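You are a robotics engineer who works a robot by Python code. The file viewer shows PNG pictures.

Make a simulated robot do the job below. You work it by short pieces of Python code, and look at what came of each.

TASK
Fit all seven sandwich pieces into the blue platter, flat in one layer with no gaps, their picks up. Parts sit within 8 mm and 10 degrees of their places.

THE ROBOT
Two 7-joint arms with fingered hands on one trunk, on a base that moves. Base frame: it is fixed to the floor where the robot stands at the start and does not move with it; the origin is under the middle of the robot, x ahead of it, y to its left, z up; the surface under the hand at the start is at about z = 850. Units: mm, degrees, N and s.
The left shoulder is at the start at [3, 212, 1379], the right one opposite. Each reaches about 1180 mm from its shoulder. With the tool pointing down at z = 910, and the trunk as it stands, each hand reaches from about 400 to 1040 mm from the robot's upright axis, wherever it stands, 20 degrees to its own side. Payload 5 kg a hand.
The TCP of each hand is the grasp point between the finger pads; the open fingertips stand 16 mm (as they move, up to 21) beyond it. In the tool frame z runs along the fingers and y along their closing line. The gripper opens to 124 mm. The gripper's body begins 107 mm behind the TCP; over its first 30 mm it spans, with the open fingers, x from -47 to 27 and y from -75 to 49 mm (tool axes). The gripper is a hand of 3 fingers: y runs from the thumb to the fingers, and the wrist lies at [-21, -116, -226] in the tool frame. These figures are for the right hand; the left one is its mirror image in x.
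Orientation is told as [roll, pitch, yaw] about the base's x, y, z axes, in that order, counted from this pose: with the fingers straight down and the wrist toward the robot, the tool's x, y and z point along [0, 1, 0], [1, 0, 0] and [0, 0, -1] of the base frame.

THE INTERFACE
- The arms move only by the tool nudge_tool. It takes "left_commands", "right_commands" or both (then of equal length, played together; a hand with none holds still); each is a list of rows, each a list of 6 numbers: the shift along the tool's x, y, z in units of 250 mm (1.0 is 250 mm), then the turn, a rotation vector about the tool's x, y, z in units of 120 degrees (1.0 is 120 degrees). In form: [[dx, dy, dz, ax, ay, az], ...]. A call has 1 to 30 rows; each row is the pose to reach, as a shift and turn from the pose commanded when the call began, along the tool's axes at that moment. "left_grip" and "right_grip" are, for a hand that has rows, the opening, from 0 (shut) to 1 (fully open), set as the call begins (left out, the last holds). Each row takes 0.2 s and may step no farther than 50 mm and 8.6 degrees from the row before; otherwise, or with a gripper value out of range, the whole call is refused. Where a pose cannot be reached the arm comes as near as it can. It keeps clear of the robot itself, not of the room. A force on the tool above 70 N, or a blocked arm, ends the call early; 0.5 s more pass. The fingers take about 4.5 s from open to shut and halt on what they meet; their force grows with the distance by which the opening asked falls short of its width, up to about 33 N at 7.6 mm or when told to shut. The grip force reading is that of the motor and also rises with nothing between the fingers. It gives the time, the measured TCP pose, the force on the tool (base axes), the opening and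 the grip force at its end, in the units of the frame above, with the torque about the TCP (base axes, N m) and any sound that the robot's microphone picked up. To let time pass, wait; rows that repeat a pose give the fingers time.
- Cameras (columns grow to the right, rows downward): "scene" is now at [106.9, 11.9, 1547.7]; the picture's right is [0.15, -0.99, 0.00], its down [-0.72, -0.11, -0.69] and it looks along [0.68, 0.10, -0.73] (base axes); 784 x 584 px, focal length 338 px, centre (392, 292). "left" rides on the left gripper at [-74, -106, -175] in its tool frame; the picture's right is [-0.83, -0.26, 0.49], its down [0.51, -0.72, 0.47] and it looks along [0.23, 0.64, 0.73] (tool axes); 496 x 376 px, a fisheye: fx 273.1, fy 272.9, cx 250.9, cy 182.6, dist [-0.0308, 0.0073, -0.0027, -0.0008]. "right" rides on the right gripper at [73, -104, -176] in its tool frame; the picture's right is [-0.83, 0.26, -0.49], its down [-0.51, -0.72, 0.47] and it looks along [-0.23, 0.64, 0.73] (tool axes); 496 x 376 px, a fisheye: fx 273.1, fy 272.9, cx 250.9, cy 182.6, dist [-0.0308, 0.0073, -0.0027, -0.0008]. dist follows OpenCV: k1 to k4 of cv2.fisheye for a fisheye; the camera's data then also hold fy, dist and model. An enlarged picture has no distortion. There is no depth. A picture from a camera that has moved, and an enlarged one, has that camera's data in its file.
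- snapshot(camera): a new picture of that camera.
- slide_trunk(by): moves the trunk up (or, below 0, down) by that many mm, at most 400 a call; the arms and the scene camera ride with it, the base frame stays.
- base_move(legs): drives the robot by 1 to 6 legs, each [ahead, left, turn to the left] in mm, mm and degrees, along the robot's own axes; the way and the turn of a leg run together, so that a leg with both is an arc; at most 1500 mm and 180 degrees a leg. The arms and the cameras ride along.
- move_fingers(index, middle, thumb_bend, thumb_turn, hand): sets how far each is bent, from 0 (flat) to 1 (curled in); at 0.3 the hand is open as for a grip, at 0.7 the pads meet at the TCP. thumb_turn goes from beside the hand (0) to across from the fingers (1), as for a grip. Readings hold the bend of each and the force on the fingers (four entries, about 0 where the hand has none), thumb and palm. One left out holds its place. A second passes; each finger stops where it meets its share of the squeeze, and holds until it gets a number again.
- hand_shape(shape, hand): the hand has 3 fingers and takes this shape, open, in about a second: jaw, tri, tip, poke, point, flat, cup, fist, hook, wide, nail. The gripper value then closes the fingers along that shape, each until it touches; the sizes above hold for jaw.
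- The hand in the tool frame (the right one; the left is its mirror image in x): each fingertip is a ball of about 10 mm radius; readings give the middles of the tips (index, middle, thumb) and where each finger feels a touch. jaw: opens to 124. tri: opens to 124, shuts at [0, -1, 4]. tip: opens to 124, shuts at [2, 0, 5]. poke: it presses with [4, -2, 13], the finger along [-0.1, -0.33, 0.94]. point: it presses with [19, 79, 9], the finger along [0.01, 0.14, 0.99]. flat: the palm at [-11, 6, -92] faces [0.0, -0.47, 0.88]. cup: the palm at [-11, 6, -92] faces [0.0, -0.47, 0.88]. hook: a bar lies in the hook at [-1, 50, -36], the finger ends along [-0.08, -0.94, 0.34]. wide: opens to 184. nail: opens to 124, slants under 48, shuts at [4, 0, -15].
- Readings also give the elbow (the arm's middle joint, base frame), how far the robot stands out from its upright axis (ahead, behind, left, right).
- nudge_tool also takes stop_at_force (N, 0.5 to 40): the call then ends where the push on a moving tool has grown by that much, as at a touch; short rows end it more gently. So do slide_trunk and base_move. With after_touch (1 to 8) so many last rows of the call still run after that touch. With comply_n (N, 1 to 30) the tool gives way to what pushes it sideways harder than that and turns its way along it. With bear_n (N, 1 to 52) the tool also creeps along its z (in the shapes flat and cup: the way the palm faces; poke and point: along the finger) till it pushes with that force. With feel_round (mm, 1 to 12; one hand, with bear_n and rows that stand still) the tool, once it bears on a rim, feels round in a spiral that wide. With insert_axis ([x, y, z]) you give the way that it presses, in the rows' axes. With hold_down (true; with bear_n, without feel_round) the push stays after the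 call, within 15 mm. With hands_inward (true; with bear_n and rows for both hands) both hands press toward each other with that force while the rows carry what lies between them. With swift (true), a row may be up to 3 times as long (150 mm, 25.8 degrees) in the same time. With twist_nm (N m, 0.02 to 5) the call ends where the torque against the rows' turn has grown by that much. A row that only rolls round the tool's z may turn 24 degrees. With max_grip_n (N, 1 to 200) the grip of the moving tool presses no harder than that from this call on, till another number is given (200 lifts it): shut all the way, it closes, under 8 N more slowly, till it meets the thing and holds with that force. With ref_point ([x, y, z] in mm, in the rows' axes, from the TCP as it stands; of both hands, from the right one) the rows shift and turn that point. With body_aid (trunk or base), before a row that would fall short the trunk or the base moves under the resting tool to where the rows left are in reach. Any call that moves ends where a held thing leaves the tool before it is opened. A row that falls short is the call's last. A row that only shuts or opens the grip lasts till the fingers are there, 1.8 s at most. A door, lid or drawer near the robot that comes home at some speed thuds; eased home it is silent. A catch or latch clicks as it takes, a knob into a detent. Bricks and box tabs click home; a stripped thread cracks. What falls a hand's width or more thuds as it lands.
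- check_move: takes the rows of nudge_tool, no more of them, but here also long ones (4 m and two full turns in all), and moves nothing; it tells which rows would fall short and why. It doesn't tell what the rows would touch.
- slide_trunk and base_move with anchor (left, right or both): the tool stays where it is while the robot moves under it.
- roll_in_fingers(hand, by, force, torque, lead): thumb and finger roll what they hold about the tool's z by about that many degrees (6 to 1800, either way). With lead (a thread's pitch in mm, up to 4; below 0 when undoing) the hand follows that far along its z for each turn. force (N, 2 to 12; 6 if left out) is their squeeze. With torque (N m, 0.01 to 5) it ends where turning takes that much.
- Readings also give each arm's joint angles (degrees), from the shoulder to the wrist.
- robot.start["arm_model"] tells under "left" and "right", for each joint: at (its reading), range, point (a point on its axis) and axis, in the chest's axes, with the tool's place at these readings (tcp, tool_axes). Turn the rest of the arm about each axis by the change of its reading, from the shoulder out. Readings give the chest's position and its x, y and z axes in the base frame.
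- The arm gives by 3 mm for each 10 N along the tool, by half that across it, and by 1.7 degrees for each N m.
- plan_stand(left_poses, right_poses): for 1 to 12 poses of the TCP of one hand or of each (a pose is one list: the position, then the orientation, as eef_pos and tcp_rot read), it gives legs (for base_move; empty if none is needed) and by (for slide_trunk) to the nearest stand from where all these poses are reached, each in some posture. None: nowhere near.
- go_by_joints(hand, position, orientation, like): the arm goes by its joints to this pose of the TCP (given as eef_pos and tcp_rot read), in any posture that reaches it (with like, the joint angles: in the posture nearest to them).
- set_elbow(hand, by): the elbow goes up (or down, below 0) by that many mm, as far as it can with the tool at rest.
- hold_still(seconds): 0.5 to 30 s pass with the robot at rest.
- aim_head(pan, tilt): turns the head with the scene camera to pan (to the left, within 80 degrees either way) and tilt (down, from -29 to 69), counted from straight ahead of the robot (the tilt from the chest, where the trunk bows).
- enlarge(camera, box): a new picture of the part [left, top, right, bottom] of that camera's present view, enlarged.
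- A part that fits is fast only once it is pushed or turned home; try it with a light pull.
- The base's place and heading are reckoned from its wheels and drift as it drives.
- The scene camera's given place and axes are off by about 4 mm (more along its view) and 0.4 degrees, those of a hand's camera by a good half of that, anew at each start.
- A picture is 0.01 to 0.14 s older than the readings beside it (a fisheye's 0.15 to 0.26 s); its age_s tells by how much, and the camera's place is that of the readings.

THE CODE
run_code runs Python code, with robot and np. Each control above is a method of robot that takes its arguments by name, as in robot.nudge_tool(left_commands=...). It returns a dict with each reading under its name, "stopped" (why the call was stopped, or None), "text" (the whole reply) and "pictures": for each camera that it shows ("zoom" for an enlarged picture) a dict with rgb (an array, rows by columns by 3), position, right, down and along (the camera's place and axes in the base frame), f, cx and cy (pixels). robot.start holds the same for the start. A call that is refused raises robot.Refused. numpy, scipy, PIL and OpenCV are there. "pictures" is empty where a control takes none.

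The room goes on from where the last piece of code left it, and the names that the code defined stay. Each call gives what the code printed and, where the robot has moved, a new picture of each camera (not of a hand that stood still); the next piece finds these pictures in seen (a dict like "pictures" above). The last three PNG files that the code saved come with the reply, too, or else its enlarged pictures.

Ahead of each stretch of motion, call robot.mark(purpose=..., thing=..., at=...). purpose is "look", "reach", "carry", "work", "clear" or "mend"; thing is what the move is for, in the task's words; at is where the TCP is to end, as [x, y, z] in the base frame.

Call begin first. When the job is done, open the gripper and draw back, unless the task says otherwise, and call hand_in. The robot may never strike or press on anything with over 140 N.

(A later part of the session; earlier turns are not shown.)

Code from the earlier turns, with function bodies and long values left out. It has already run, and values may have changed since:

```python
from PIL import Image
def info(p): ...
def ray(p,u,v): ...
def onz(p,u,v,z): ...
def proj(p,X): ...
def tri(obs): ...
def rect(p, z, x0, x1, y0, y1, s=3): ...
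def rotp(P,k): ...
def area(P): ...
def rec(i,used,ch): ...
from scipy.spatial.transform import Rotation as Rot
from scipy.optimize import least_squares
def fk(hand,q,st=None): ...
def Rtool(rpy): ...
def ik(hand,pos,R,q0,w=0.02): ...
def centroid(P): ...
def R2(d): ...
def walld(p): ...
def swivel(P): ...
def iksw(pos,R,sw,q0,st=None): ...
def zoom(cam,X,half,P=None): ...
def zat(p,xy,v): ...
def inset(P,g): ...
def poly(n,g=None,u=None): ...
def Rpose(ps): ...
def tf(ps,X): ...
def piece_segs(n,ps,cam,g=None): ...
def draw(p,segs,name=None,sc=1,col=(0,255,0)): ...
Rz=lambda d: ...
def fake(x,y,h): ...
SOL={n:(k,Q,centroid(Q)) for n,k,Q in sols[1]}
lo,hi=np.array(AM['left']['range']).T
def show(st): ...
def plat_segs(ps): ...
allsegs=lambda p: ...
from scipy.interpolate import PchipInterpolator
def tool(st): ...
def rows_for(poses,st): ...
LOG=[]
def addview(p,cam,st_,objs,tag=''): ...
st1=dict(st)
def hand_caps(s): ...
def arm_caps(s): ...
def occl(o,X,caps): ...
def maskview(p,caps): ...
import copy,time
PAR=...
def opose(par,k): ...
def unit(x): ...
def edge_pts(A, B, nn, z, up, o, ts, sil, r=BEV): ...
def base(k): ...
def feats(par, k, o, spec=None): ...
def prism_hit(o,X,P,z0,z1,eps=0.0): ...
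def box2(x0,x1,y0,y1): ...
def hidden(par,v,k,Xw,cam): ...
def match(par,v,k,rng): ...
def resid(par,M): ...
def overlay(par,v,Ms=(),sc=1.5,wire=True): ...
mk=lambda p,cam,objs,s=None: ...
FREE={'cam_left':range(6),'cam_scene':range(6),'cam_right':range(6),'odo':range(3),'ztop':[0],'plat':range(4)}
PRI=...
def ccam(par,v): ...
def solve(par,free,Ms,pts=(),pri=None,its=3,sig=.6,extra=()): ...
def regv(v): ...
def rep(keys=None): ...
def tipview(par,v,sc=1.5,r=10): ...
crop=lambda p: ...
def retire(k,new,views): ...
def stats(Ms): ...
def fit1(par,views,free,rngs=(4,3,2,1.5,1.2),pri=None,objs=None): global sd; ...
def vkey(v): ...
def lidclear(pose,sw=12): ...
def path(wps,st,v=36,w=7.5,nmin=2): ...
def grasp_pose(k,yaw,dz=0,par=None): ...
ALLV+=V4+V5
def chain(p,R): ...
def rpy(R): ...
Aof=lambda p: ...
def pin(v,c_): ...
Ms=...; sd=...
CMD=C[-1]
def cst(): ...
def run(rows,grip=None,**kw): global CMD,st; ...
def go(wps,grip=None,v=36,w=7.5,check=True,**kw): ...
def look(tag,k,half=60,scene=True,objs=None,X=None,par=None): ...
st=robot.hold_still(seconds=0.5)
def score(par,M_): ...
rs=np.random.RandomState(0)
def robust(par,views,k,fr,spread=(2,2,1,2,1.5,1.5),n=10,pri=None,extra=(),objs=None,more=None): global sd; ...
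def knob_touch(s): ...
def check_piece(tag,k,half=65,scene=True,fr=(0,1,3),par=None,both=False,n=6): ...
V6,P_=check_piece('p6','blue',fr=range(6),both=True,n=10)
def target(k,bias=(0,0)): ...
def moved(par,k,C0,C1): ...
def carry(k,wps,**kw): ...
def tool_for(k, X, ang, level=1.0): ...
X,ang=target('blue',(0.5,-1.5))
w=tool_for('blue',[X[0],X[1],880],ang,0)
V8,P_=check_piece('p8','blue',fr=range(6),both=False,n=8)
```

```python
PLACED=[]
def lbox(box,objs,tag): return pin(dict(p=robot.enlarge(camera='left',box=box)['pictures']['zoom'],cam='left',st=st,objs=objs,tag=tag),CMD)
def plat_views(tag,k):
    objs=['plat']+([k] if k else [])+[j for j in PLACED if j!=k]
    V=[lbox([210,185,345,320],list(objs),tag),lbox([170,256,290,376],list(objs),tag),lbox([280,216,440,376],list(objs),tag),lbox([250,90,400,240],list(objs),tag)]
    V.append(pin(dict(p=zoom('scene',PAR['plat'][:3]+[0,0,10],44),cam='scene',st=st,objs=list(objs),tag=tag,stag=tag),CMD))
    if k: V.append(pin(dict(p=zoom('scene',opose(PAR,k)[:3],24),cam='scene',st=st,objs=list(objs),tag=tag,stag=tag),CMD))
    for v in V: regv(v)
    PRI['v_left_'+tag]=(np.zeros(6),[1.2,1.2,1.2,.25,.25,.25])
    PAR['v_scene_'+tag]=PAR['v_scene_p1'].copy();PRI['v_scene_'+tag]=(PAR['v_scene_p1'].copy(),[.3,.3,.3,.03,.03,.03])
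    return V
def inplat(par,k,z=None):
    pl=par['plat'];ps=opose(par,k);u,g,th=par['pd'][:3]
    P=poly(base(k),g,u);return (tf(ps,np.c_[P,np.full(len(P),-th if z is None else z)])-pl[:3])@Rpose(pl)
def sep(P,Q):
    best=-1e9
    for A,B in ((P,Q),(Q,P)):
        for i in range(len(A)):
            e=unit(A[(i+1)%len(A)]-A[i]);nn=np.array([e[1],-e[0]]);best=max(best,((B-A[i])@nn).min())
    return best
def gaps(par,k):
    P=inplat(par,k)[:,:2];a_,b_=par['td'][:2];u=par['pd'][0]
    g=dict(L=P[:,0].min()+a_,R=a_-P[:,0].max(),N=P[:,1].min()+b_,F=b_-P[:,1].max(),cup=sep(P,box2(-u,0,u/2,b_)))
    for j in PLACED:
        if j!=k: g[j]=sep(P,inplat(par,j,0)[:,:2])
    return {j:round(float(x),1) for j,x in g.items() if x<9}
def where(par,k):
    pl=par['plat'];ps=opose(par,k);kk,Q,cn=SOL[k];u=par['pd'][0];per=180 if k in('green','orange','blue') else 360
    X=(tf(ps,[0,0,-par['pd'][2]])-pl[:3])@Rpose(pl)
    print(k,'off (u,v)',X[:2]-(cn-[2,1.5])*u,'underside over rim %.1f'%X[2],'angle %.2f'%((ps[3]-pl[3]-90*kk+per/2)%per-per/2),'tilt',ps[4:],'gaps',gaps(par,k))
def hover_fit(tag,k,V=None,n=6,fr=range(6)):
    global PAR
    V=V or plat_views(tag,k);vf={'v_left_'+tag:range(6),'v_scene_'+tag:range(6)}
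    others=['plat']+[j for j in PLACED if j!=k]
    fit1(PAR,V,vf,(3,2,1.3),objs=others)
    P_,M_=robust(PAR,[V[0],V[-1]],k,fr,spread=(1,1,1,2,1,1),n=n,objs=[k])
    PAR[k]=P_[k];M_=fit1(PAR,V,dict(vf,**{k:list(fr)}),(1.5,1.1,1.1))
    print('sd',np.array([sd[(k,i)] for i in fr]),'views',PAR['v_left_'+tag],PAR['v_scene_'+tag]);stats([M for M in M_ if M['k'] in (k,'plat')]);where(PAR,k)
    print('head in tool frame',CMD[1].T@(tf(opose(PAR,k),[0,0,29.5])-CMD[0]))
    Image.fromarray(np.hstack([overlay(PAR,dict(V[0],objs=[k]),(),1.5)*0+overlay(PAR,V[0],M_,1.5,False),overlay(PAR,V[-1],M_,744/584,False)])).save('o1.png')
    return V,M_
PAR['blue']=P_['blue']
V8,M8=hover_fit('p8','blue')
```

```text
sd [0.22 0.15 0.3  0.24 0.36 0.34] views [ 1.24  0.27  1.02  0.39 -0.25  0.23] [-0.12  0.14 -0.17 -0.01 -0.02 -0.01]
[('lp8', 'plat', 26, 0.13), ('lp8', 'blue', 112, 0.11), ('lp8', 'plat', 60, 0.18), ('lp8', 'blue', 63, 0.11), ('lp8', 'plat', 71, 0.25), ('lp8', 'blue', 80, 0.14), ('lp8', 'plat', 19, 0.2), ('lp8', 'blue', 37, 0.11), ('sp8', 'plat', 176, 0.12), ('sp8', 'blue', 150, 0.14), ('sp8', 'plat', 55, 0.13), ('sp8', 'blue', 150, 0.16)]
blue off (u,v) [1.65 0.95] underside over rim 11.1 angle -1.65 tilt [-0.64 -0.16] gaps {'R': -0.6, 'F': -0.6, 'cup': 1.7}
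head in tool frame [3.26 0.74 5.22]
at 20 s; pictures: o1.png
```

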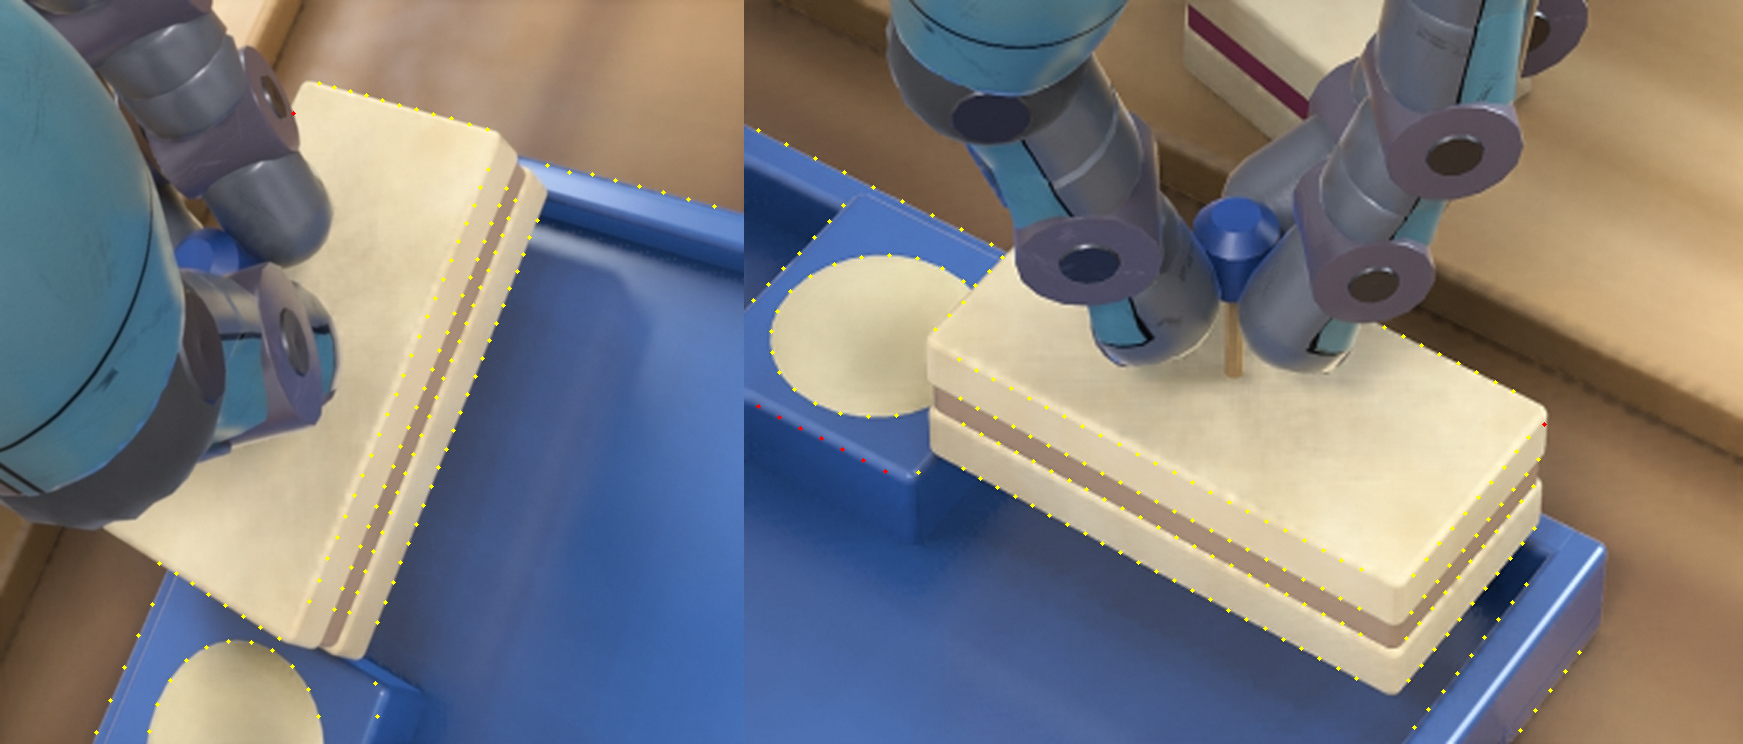

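```python
st=robot.hold_still(seconds=0.5);show(st)
V9,M9=hover_fit('p9','blue')
# fold these views into the calibration
PAR['blue_9']=PAR['blue'].copy();FREE['blue_9']=range(6)
V9c=[dict(v) for v in V9];retire('blue','blue_9',V9c);ALLV+=V9c
def gfit(rngs=(1.5,1.2)):
    global Ms,sd
    used={vkey(v) for v in ALLV}|{k for v in ALLV for k in v['objs']}|{'cam_left','cam_scene','cam_right','odo','ztop','pd','td'}
    fr={k:f for k,f in FREE.items() if k in used}
    for rng in rngs:
        Ms=[match(PAR,v,k,rng) for v in ALLV for k in v['objs']]
        sd=solve(PAR,fr,Ms,(),PRI,its=3)
    return fr
PAR['cam_scene'][:6]+=PAR['v_scene_p1'];o_=PAR['v_scene_p1'].copy()
for k in PAR:
    if k.startswith('v_scene'):
        PAR[k]-=o_
        if k!='v_scene_pre': PRI[k]=(np.zeros(6),[.3,.3,.3,.03,.03,.03])
fr=gfit();rep(fr);PAR['blue']=PAR['blue_9'].copy();where(PAR,'blue')
```

```text
stopped None t 20.2 pos [607.8, 68.0, 940.4] rot [-0.1, -0.9, -36.1] F [-0.3, 0.0, -1.1] w 3.6 gf 6.5
  q [18.5, 26.1, 8.2, 106.9, 53.1, -91.5, -37.3] elbow [137.6, 78.9, 966.5] sw 25 wall 237 chest [60.2, -363.5, 1380.7]
  tips [[-7.5, 7.1, 3.9], [15.8, 9.2, 5.3], [-1.0, -15.1, 2.5]] ff [2.7, 4.9, 0.0, 0.0, 5.2, 0.1] [('left_mean force', [-0.2, 0.0, -0.78]), ('left_touch', [[-2.4, 3.0, 3.6], [9.2, 5.5, 5.2], [2.0, -7.2, 3.3]]), ('right_mean force', [-0.33, -0.47, 0.26])]
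sd [0.2  0.15 0.29 0.23 0.35 0.33] views [ 0.85  0.42  2.39  0.09 -0.26 -0.08] [-0.16  0.21 -0.09 -0.01 -0.02 -0.  ]
[('lp9', 'plat', 26, 0.05), ('lp9', 'blue', 112, 0.1), ('lp9', 'plat', 61, 0.1), ('lp9', 'blue', 64, 0.1), ('lp9', 'plat', 69, 0.19), ('lp9', 'blue', 79, 0.2), ('lp9', 'plat', 18, 0.0), ('lp9', 'blue', 36, 0.09), ('sp9', 'plat', 177, 0.1), ('sp9', 'blue', 150, 0.1), ('sp9', 'plat', 53, 0.1), ('sp9', 'blue', 150, 0.1)]
blue off (u,v) [0.76 1.47] underside over rim 9.9 angle -1.18 tilt [-0.29  0.02] gaps {'R': 0.4, 'F': -0.8, 'cup': 1.0}
head in tool frame [4.09 0.81 6.42]
cam_left [-3.07 -0.77  1.11  0.01 -0.27 -0.05  0.  ] [1.13 1.2  1.6  0.08 0.08 0.1  0.  ]
cam_scene [ 5.59  1.13  4.54  0.03 -0.07  0.02  0.  ] [1.35 1.43 2.01 0.05 0.09 0.09 0.  ]
cam_right [-0.92  1.12 -0.43 -0.26 -0.02 -0.05  0.  ] [1.34 1.31 1.65 0.12 0.12 0.13 0.  ]
odo [0.85 2.84 0.44] [0.87 1.13 0.08]
ztop [889.67] [1.92]
plat [554.01 112.02 868.9    8.49] [1.26 1.28 1.95 0.12]
red1 [819.87 319.34   0.     6.02   0.     0.  ] [1.68 1.76 0.   0.18 0.   0.  ]
red2 [873.14 128.32   0.   -18.02   0.     0.  ] [1.54 1.45 0.   0.15 0.   0.  ]
green [935.77  -0.81   0.    20.04   0.     0.  ] [1.58 1.35 0.   0.17 0.   0.  ]
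yellow [850.7  -29.33   0.    24.57   0.     0.  ] [1.4  1.23 0.   0.16 0.   0.  ]
purple [715.14 140.94   0.    -7.75   0.     0.  ] [1.35 1.36 0.   0.16 0.   0.  ]
orange [713.9  295.47   0.    -2.67   0.     0.  ] [1.54 1.66 0.   0.23 0.   0.  ]
pd [47.7   0.65 27.39 24.52 34.61 37.56  6.65 10.22 16.7 ] [0.15 0.06 0.11 0.13 0.15 0.13 0.05 0.07 0.08]
td [96.41 72.54  7.73 21.09 14.    4.49  0.03 18.97] [0.27 0.21 0.11 0.33 0.   0.23 0.12 0.12]
v_scene_pre [ 0.46 -0.23  0.15  0.02  0.03  0.  ] [0.64 0.61 0.59 0.04 0.06 0.07]
v_left_pre [-0.52  0.75  0.03 -0.01  0.01  0.01] [0.75 0.75 0.65 0.06 0.06 0.07]
v_right_pre [-0.11  0.14 -0.02 -0.04 -0.   -0.01] [0.68 0.68 0.69 0.09 0.09 0.09]
v_scene_p1 [-0.03  0.05 -0.05  0.   -0.    0.01] [0.27 0.27 0.28 0.02 0.02 0.03]
v_left_p1 [ 0.07  0.02  0.31 -0.03 -0.03 -0.14] [0.51 0.53 0.55 0.06 0.06 0.06]
v_left_p2 [-2.3   0.93 -0.78  0.07 -0.02  0.04] [0.57 0.52 0.44 0.07 0.08 0.06]
v_left_p3 [-0.   -0.7  -0.06  0.    0.03  0.06] [0.52 0.53 0.48 0.07 0.07 0.06]
blue_0 [744.9   39.31   0.    24.69   0.     0.  ] [1.29 1.22 0.   0.16 0.   0.  ]
v_left_p4 [ 0.19 -0.09  0.32  0.01 -0.02 -0.38] [0.61 0.68 0.52 0.11 0.09 0.06]
v_left_p5 [-0.19 -0.07 -0.8   0.01 -0.01  0.11] [0.52 0.51 0.5  0.08 0.08 0.06]
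blue_1 [760.13  -8.3    0.    22.47   0.     0.  ] [1.27 1.17 0.   0.16 0.   0.  ]
v_left_p9 [ 0.75  0.55  1.92  0.08 -0.24 -0.08] [0.85 0.85 0.66 0.15 0.16 0.1 ]
v_scene_p9 [-0.02 -0.    0.03 -0.    0.   -0.01] [0.28 0.28 0.28 0.02 0.02 0.03]
blue_9 [609.8   71.49  16.58   7.3   -0.33   0.01] [1.22 1.22 0.34 0.26 0.36 0.34]
blue off (u,v) [0.79 1.48] underside over rim 10.0 angle -1.19 tilt [-0.33  0.01] gaps {'R': 0.4, 'F': -0.8, 'cup': 1.0}
at 20 s; pictures: scene, o1.png
```

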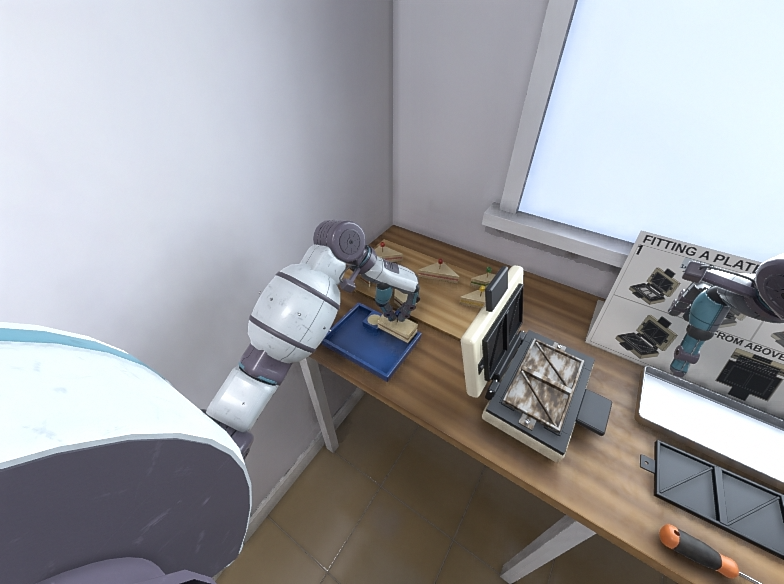

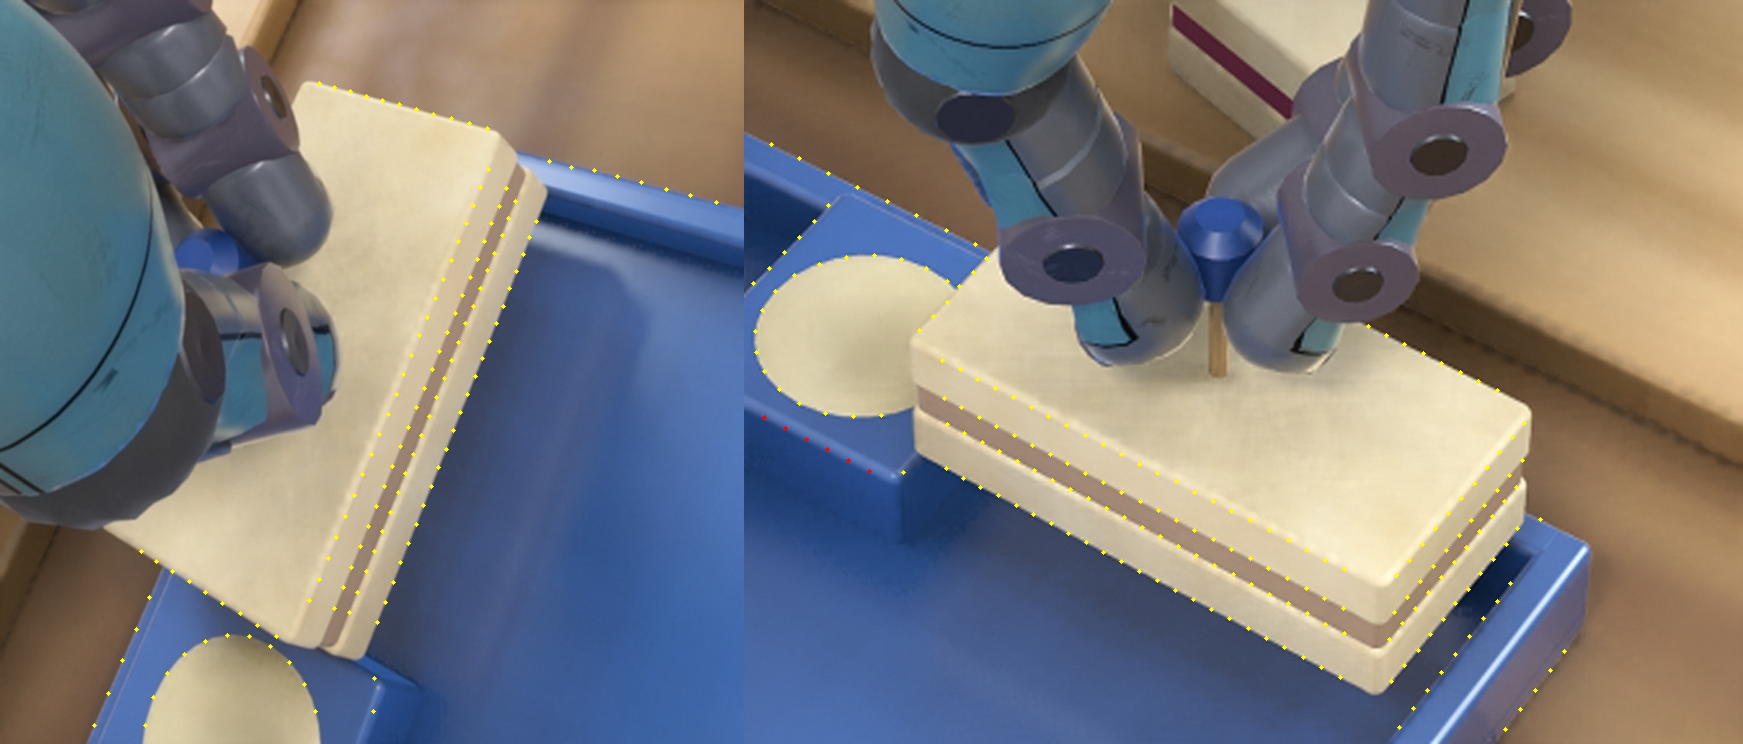

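```python
def path(wps,st,v=36,w=7.5,nmin=2):
    W=np.array([list(st['left_eef_pos'])+list(st['left_tcp_rot'])]+[list(x) for x in wps],float)
    cost=lambda D:np.maximum(np.linalg.norm(D[:,:3],axis=1)/v,np.linalg.norm(D[:,3:],axis=1)/w)+1e-6
    s=np.r_[0,np.cumsum(cost(np.diff(W,axis=0)))]
    F=PchipInterpolator(s,W)(np.linspace(0,s[-1],600))
    s=np.r_[0,np.cumsum(cost(np.diff(F,axis=0)))]
    sp=np.r_[.45,np.ones(max(0,int(np.ceil(s[-1]-1.35)))),.6,.24,.05,.01] if s[-1]>.5 else np.array([.6,.34,.05,.01])
    t=np.cumsum(sp)/sp.sum()*s[-1]
    Q=np.stack([np.interp(t,s,F[:,i]) for i in range(6)],1)
    return [(q[:3],Rtool(q[3:])) for q in Q]
def wp(k,bias,h,level=1.0,da=0):
    X,ang=target(k,bias);return tool_for(k,X+[0,0,h],ang+da,level)
carry('blue',[wp('blue',(0.5,-1.0),6)])
V10,M10=hover_fit('p10','blue',n=3)
```

```text
stopped None t 21.1 pos [605.8, 66.2, 937.1] rot [0.0, -0.5, -35.0] F [-0.5, 0.5, -0.8] w 3.6 gf 6.5
  q [17.8, 25.9, 8.3, 107.4, 52.2, -91.0, -36.4] elbow [131.1, 78.4, 966.1] sw 25 wall 236 chest [60.2, -363.4, 1380.7]
  tips [[-7.5, 7.1, 3.9], [15.8, 9.2, 5.3], [-1.0, -15.1, 2.5]] ff [2.7, 4.9, 0.1, 0.0, 5.3, 0.1] [('left_touch', [[-1.9, 3.0, 4.1], [10.2, 4.9, 4.7], [2.6, -7.4, 3.2]]), ("left joints allow a turn about the tool's z of", [170.0, -180.0])]
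  cmd [604.09  67.87 938.26] [ -0.05  -0.46 -35.04] read-cmd [ 1.71 -1.67 -1.16]
sd [0.2  0.15 0.29 0.23 0.36 0.33] views [ 1.1   0.09  1.22  0.01 -0.22  0.09] [-0.05  0.04 -0.07 -0.   -0.   -0.01]
[('lp10', 'plat', 28, 0.05), ('lp10', 'blue', 112, 0.1), ('lp10', 'plat', 61, 0.11), ('lp10', 'blue', 64, 0.1), ('lp10', 'plat', 67, 0.1), ('lp10', 'blue', 79, 0.2), ('lp10', 'plat', 19, 0.1), ('lp10', 'blue', 36, 0.1), ('sp10', 'plat', 174, 0.1), ('sp10', 'blue', 150, 0.1), ('sp10', 'plat', 55, 0.1), ('sp10', 'blue', 150, 0.1)]
blue off (u,v) [ 0.64 -1.43] underside over rim 6.0 angle -0.30 tilt [-0.37  0.07] gaps {'R': 0.9, 'F': 2.8, 'cup': 1.2}
head in tool frame [4.56 0.27 6.46]
at 21 s; pictures: scene, left, o1.png
```

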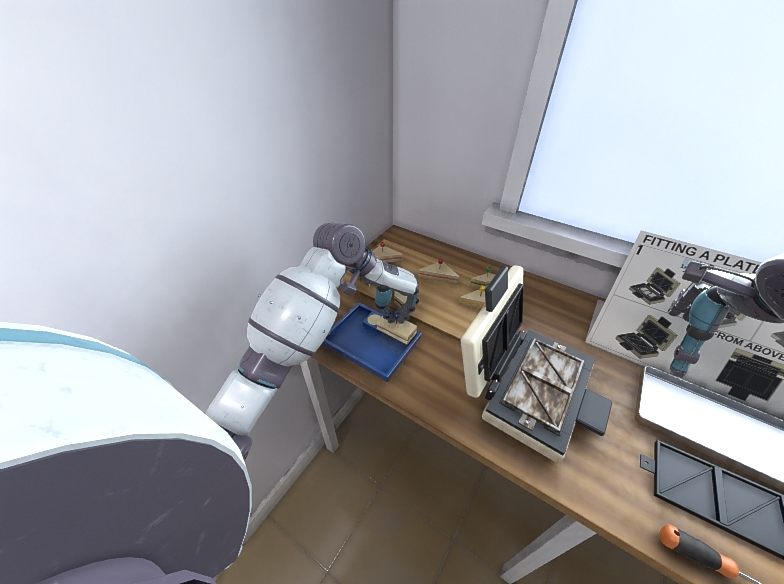

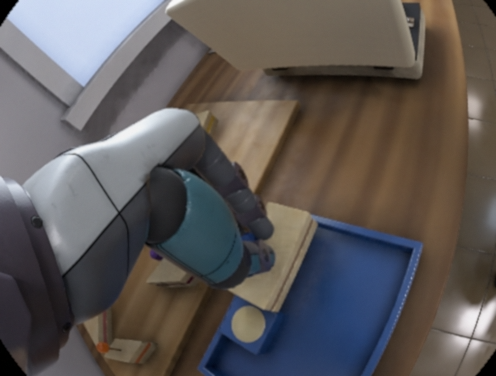

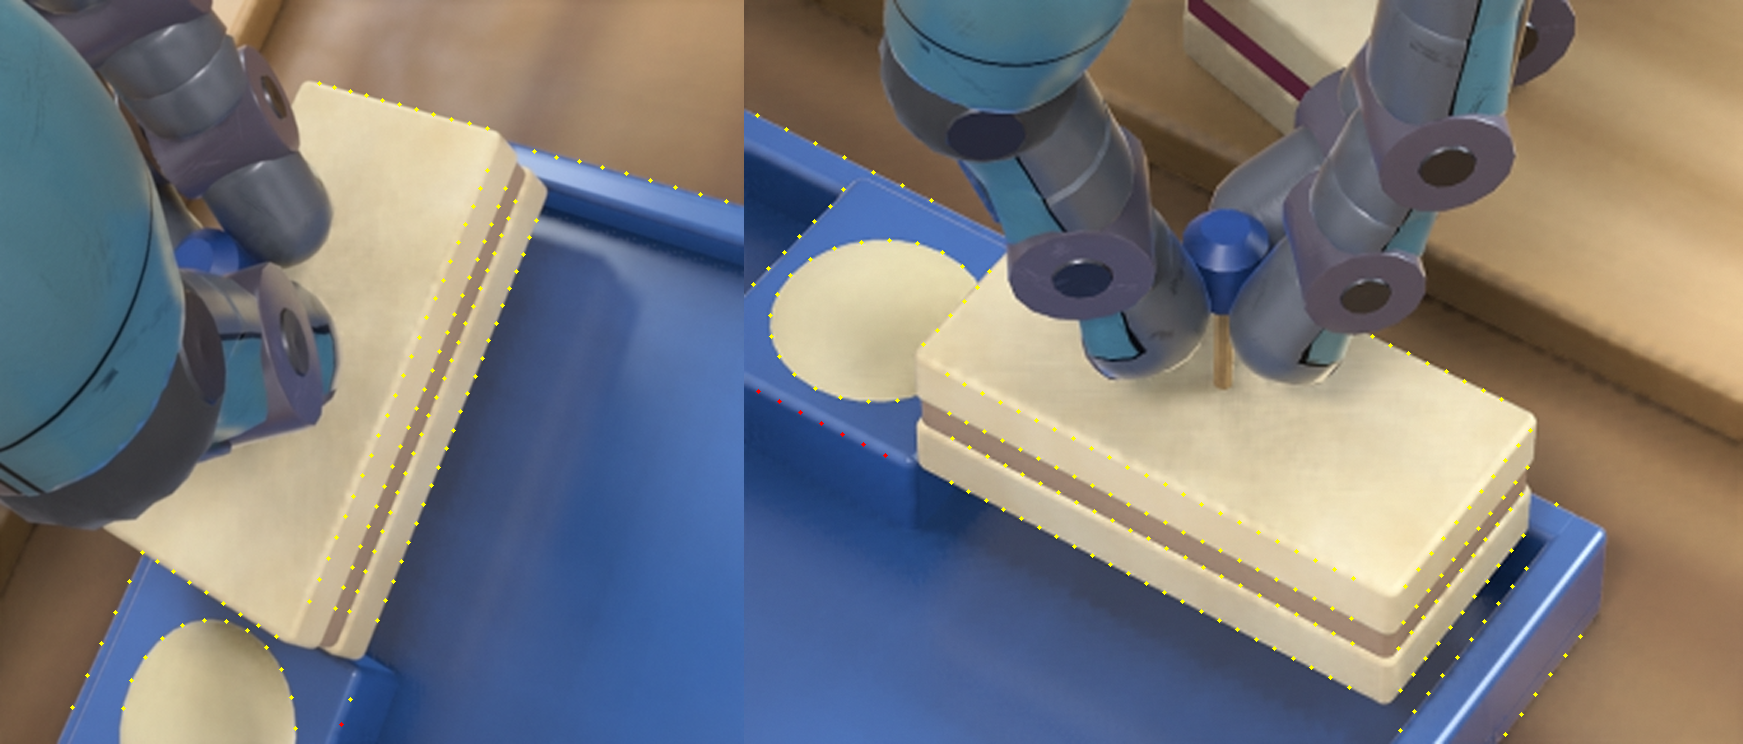

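```python
def run(rows,grip=None,**kw):
    global st,CMD
    if grip is not None: kw['left_grip']=grip
    st=robot.nudge_tool(left_commands=rows,**kw);LOG.append(st)
    r=np.array(rows[-1]);CMD=(CMD[0]+CMD[1]@r[:3]*250,CMD[1]@Rot.from_rotvec(r[3:]*120,degrees=True).as_matrix())
    if st['stopped']: CMD=tool(st)
    show(st);print('  cmd',CMD[0],rpy(CMD[1]),'read-cmd',tool(st)[0]-CMD[0])
    return st
carry('blue',[wp('blue',(0.55,-0.8),-3),wp('blue',(0.6,0.7),-12),wp('blue',(0.6,0.7),-15)],v=5,stop_at_force=4)
V11,M11=hover_fit('p11','blue',n=3)
```

```text
stopped None t 23.0 pos [605.8, 67.9, 917.9] rot [0.4, -0.2, -34.5] F [-0.1, 0.1, -1.3] w 3.5 gf 5.8
  q [16.8, 25.6, 7.6, 106.5, 50.8, -88.9, -37.2] elbow [125.1, 77.0, 962.8] sw 26 wall 237 chest [60.1, -363.5, 1380.7]
  tips [[-7.5, 7.1, 3.9], [15.8, 9.2, 5.3], [-1.0, -15.1, 2.5]] ff [2.7, 5.2, 0.0, 0.1, 5.4, 0.1] [('left_touch', [[-2.2, 2.8, 4.6], [10.2, 4.8, 5.5], [1.9, -6.8, 2.9]]), ("left joints allow a turn about the tool's z of", [170.0, -180.0])]
  cmd [606.14  67.8  917.23] [  0.3   -0.3  -34.74] read-cmd [-0.34  0.1   0.67]
sd [0.2  0.15 0.3  0.25 0.39 0.34] views [ 0.07 -0.02 -0.11  0.   -0.27  0.03] [-0.03  0.06 -0.08  0.   -0.   -0.  ]
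[('lp11', 'plat', 37, 0.2), ('lp11', 'blue', 112, 0.1), ('lp11', 'plat', 59, 0.2), ('lp11', 'blue', 64, 0.1), ('lp11', 'plat', 58, 0.21), ('lp11', 'blue', 79, 0.1), ('lp11', 'plat', 27, 0.1), ('lp11', 'blue', 37, 0.02), ('sp11', 'plat', 156, 0.1), ('sp11', 'blue', 128, 0.11), ('sp11', 'plat', 60, 0.11), ('sp11', 'blue', 128, 0.1)]
blue off (u,v) [0.26 0.74] underside over rim -13.0 angle 0.36 tilt [-0.01 -0.25] gaps {'R': 1.3, 'F': 0.6, 'cup': 0.8}
head in tool frame [ 4.7  -0.14  4.47]
at 23 s; pictures: scene, left, o1.png
```

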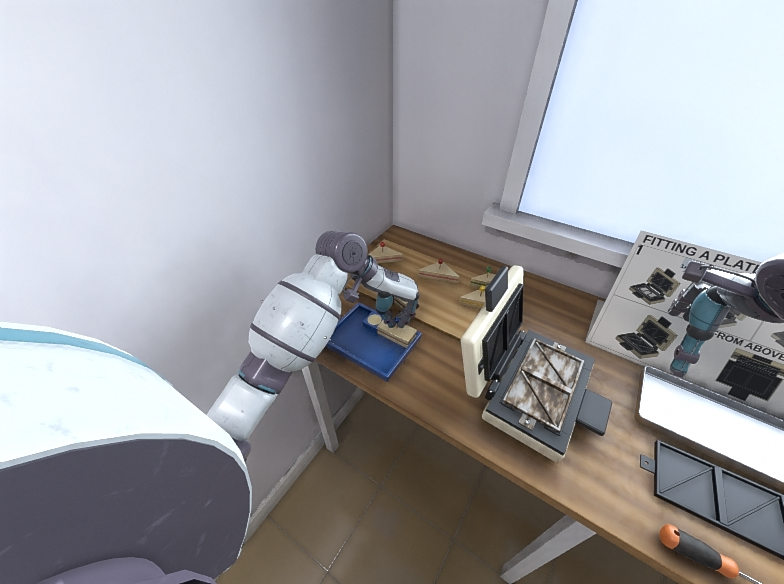

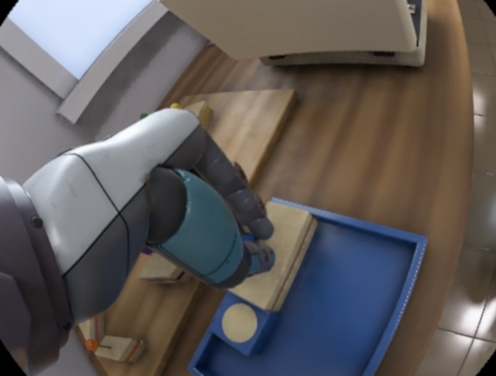

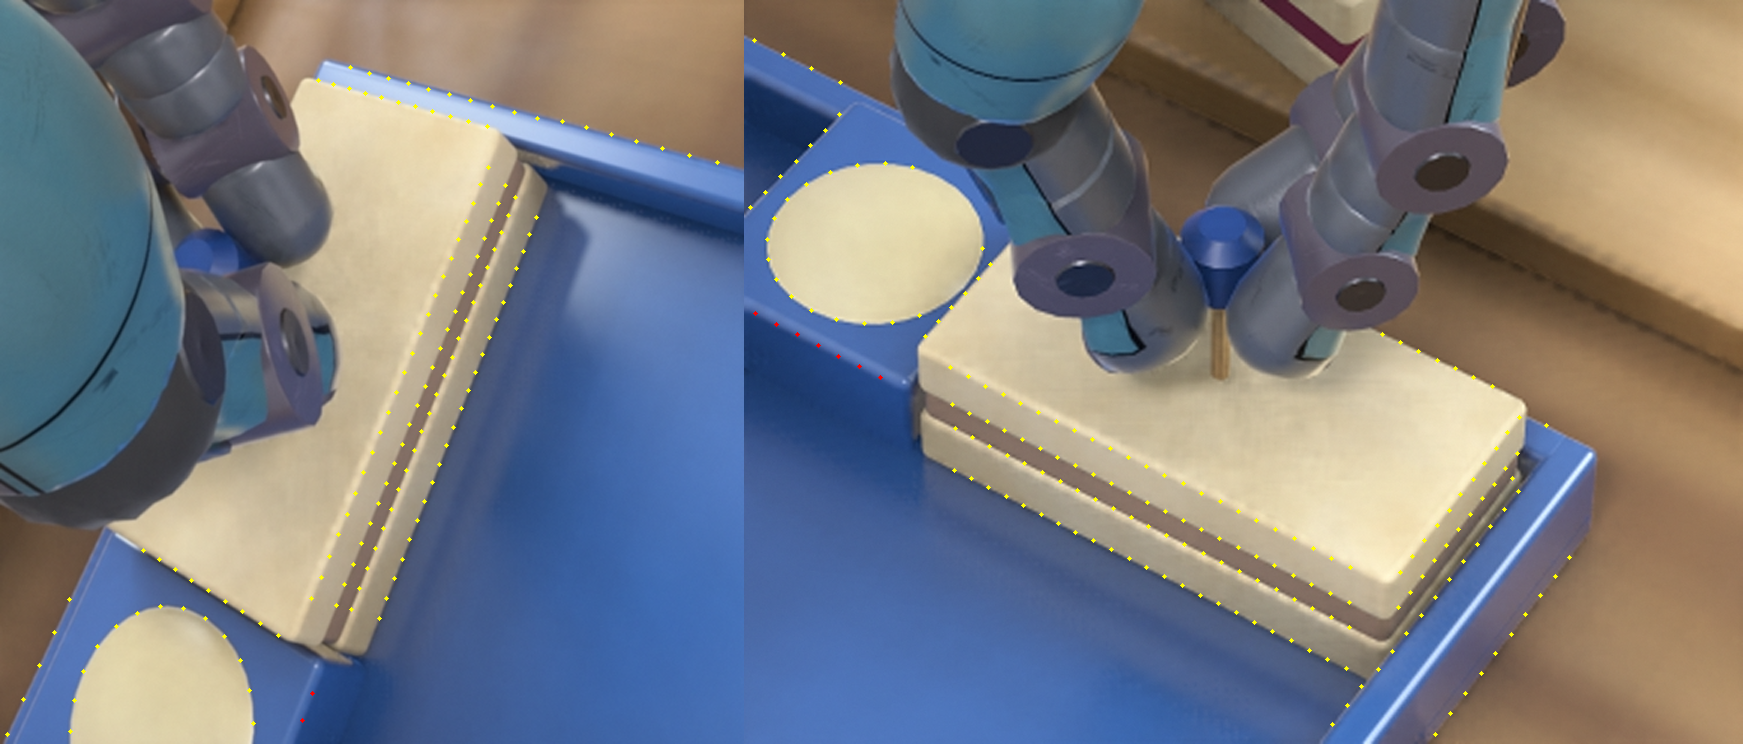

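```python
carry('blue',[wp('blue',(0.5,0.8),-17,0)],v=2,stop_at_force=2)
V12,M12=hover_fit('p12','blue',n=3)
```

```text
stopped stopped in row 2 (left hand): the force on the tool changed by as much as was asked; the commanded pose now lies on the row's line, as far along as the tool got t 23.9 pos [605.6, 67.9, 917.9] rot [0.4, -0.2, -34.5] F [0.2, -0.6, 0.6] w 3.2 gf 5.2
  q [16.8, 25.6, 7.6, 106.5, 50.9, -88.9, -37.2] elbow [125.1, 77.0, 962.8] sw 26 wall 237 chest [60.1, -363.5, 1380.7]
  tips [[-8.2, 7.3, 4.7], [15.8, 9.2, 5.3], [-1.0, -15.1, 2.5]] ff [2.3, 5.3, 0.0, 0.0, 5.5, 0.0] [('left_touch', [[-2.2, 2.9, 4.9], [10.1, 4.9, 5.0], [2.1, -7.1, 3.2]]), ("left joints allow a turn about the tool's z of", [170.0, -180.0]), ('stopped in row 2 (left hand)', "the force on the tool changed by as much as was asked; the commanded pose now lies on the row's line, as far along as the tool got")]
  cmd [605.6  67.9 917.9] [  0.4  -0.2 -34.5] read-cmd [0. 0. 0.]
sd [0.2  0.14 0.3  0.25 0.39 0.34] views [ 0.21  0.41  0.21  0.15 -0.13  0.03] [-0.05  0.07 -0.06  0.   -0.    0.  ]
[('lp12', 'plat', 36, 0.19), ('lp12', 'blue', 112, 0.1), ('lp12', 'plat', 59, 0.1), ('lp12', 'blue', 63, 0.1), ('lp12', 'plat', 58, 0.2), ('lp12', 'blue', 79, 0.1), ('lp12', 'plat', 27, 0.09), ('lp12', 'blue', 37, 0.1), ('sp12', 'plat', 156, 0.1), ('sp12', 'blue', 127, 0.1), ('sp12', 'plat', 60, 0.1), ('sp12', 'blue', 127, 0.1)]
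blue off (u,v) [ 0.61 -0.03] underside over rim -12.6 angle 0.52 tilt [ 0.11 -0.09] gaps {'R': 0.8, 'F': 1.2, 'cup': 1.1}
head in tool frame [4.14 0.27 4.73]
at 24 s; pictures: scene, o1.png
```

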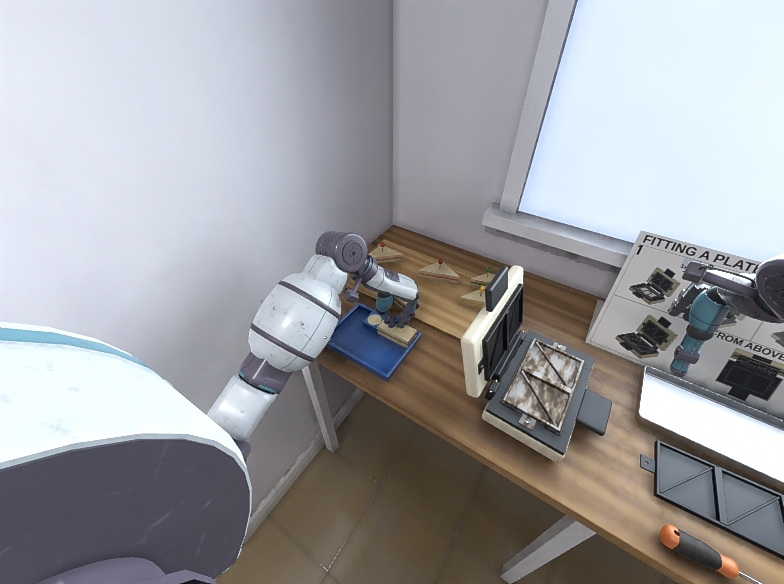

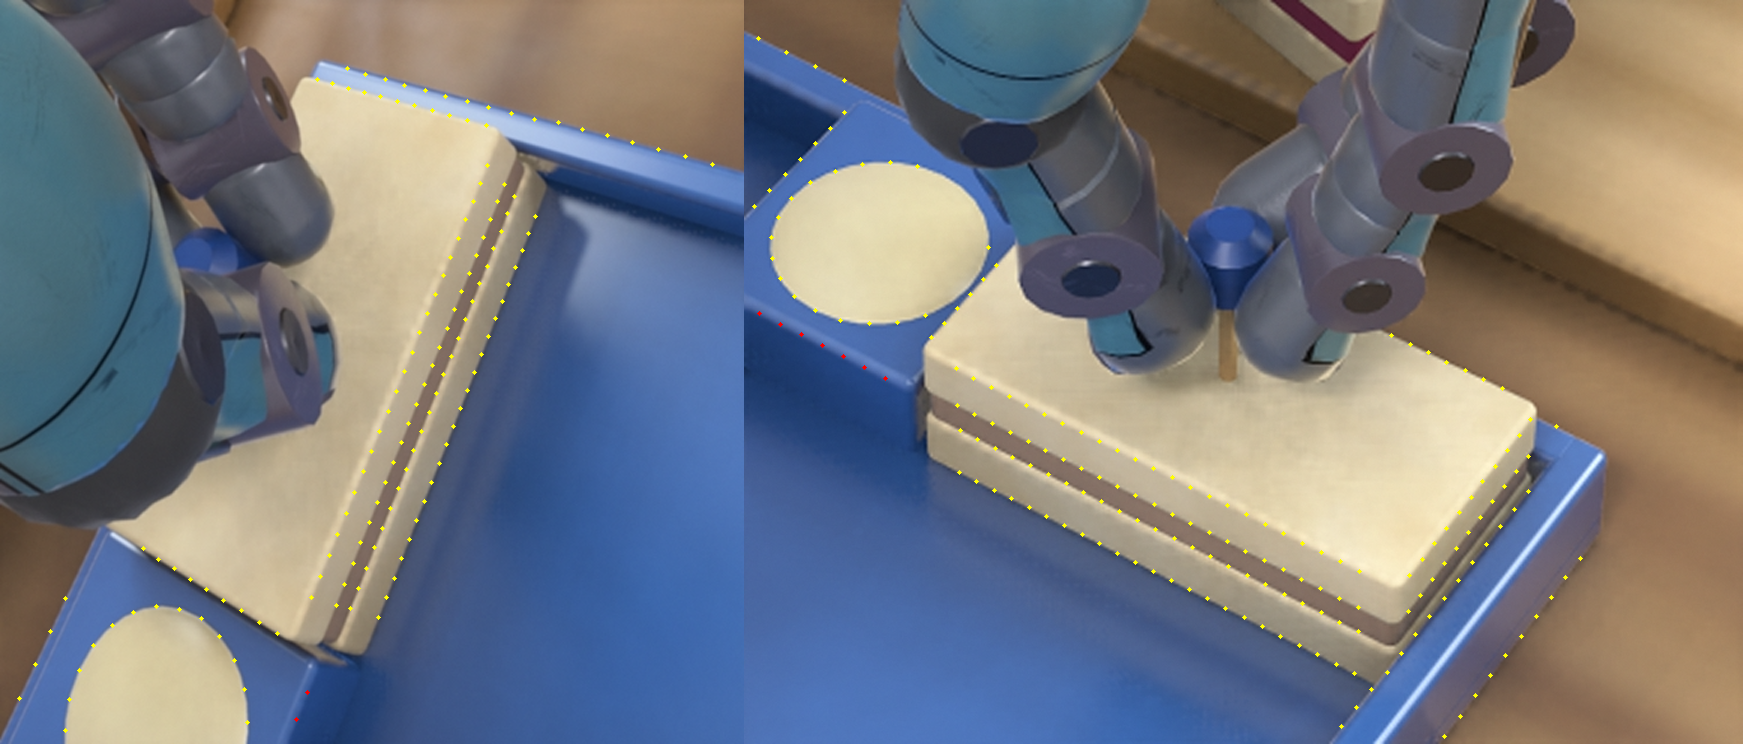

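```python
robot.mark(purpose='clear',thing='rectangular sandwich piece (blue pick)',at=list(CMD[0]+[0,0,35]))
run([[0.]*6],0.27)
V13,M13=hover_fit('p13','blue',n=3)
def minnorm(q,poses,wt=np.ones(7)):
    q=np.array(q,float);out=[]
    for pos,R in poses:
        for it in range(4):
            def f(q):
                p,T,_=fk('left',q,st);return np.r_[p-pos,Rot.from_matrix(T@R.T).as_rotvec()*300]
            r=f(q);J=np.stack([(f(q+np.eye(7)[i]*.01)-r)/.01 for i in range(7)],1)
            w_=wt.copy();d=-w_*(np.linalg.pinv(J*w_)@r)
            bad=(q+d<lo+1)|(q+d>hi-1)
            if bad.any(): w_[bad]=1e-3;d=-w_*(np.linalg.pinv(J*w_)@r)
            q=q+d
        out.append(q.copy())
    return out
for s0,s1 in [(st1,LOG[0])]+list(zip(LOG[:7],LOG[1:8])):
    q=minnorm(s0['left_joint angles'],path([s1['left_eef_pos']+s1['left_tcp_rot']],s0))[-1]
    print(q.round(0),s1['left_joint angles'],round(swivel(fk('left',q,st)[2])),round(swivel(fk('left',s1['left_joint angles'],st)[2])))
```

```text
stopped None t 25.4 pos [605.8, 67.9, 917.7] rot [0.4, -0.2, -34.5] F [0.2, -0.6, -0.1] w 34.7 gf 0.1
  q [16.8, 25.6, 7.6, 106.5, 50.8, -88.9, -37.2] elbow [125.1, 77.0, 962.8] sw 26 wall 237 chest [60.1, -363.5, 1380.7]
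  tips [[-9.3, 26.6, 5.1], [16.1, 25.9, 2.9], [0.4, -29.2, 2.8]] ff [0.0, 0.0, 0.0, 0.0, 0.0, 0.0] [('left_mean force', [-0.11, -0.06, 0.33]), ('right_mean force', [-0.1, -0.31, -0.17]), ("left joints allow a turn about the tool's z of", [170.0, -180.0])]
  cmd [605.6  67.9 917.9] [  0.4  -0.2 -34.5] read-cmd [ 0.2  0.  -0.2]
sd [0.22 0.13 0.32 0.2  0.28 0.22] views [ 0.15  0.58  0.27  0.19 -0.12  0.04] [-0.04  0.1  -0.08 -0.   -0.    0.  ]
[('lp13', 'plat', 32, 0.2), ('lp13', 'blue', 111, 0.1), ('lp13', 'plat', 55, 0.11), ('lp13', 'blue', 53, 0.1), ('lp13', 'plat', 58, 0.2), ('lp13', 'blue', 77, 0.19), ('lp13', 'plat', 27, 0.1), ('lp13', 'blue', 43, 0.09), ('sp13', 'plat', 152, 0.1), ('sp13', 'blue', 145, 0.1), ('sp13', 'plat', 56, 0.1), ('sp13', 'blue', 145, 0.11)]
blue off (u,v) [0.65 0.01] underside over rim -12.5 angle 0.15 tilt [ 0.01 -0.13] gaps {'R': 1.0, 'F': 1.5, 'cup': 1.2}
head in tool frame [4.19 0.24 4.59]
[ 20.   9.  11. 120.  12. -98.  -4.] [19.9, 8.7, 11.1, 120.1, 11.8, -97.7, -4.5] 6 6
[ 30.   6.   5. 101.   7. -89.  -3.] [29.8, 12.1, 0.2, 101.5, 11.1, -87.6, 3.0] 4 12
[ 32.  15.  -3.  97.  28. -86. -16.] [32.2, 15.0, -3.2, 97.0, 28.4, -85.7, -15.7] 15 16
[ 31.  15.  -3.  96.  28. -83. -17.] [30.6, 15.0, -3.2, 95.7, 28.4, -83.1, -16.7] 16 16
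[ 31.  15.  -3.  95.  28. -83. -17.] [30.8, 14.8, -3.4, 95.4, 28.1, -82.9, -16.6] 16 16
[ 32.  15.  -3.  97.  28. -85. -16.] [32.0, 15.2, -3.3, 96.6, 28.5, -85.1, -15.7] 16 16
[ 18.  27.   8. 107.  54. -91. -37.] [18.4, 26.1, 8.2, 106.9, 53.1, -91.5, -37.3] 26 25
[ 18.  26.   8. 107.  52. -91. -36.] [17.8, 25.9, 8.3, 107.4, 52.2, -91.0, -36.4] 25 25
at 25 s; pictures: scene, left, o1.png
```

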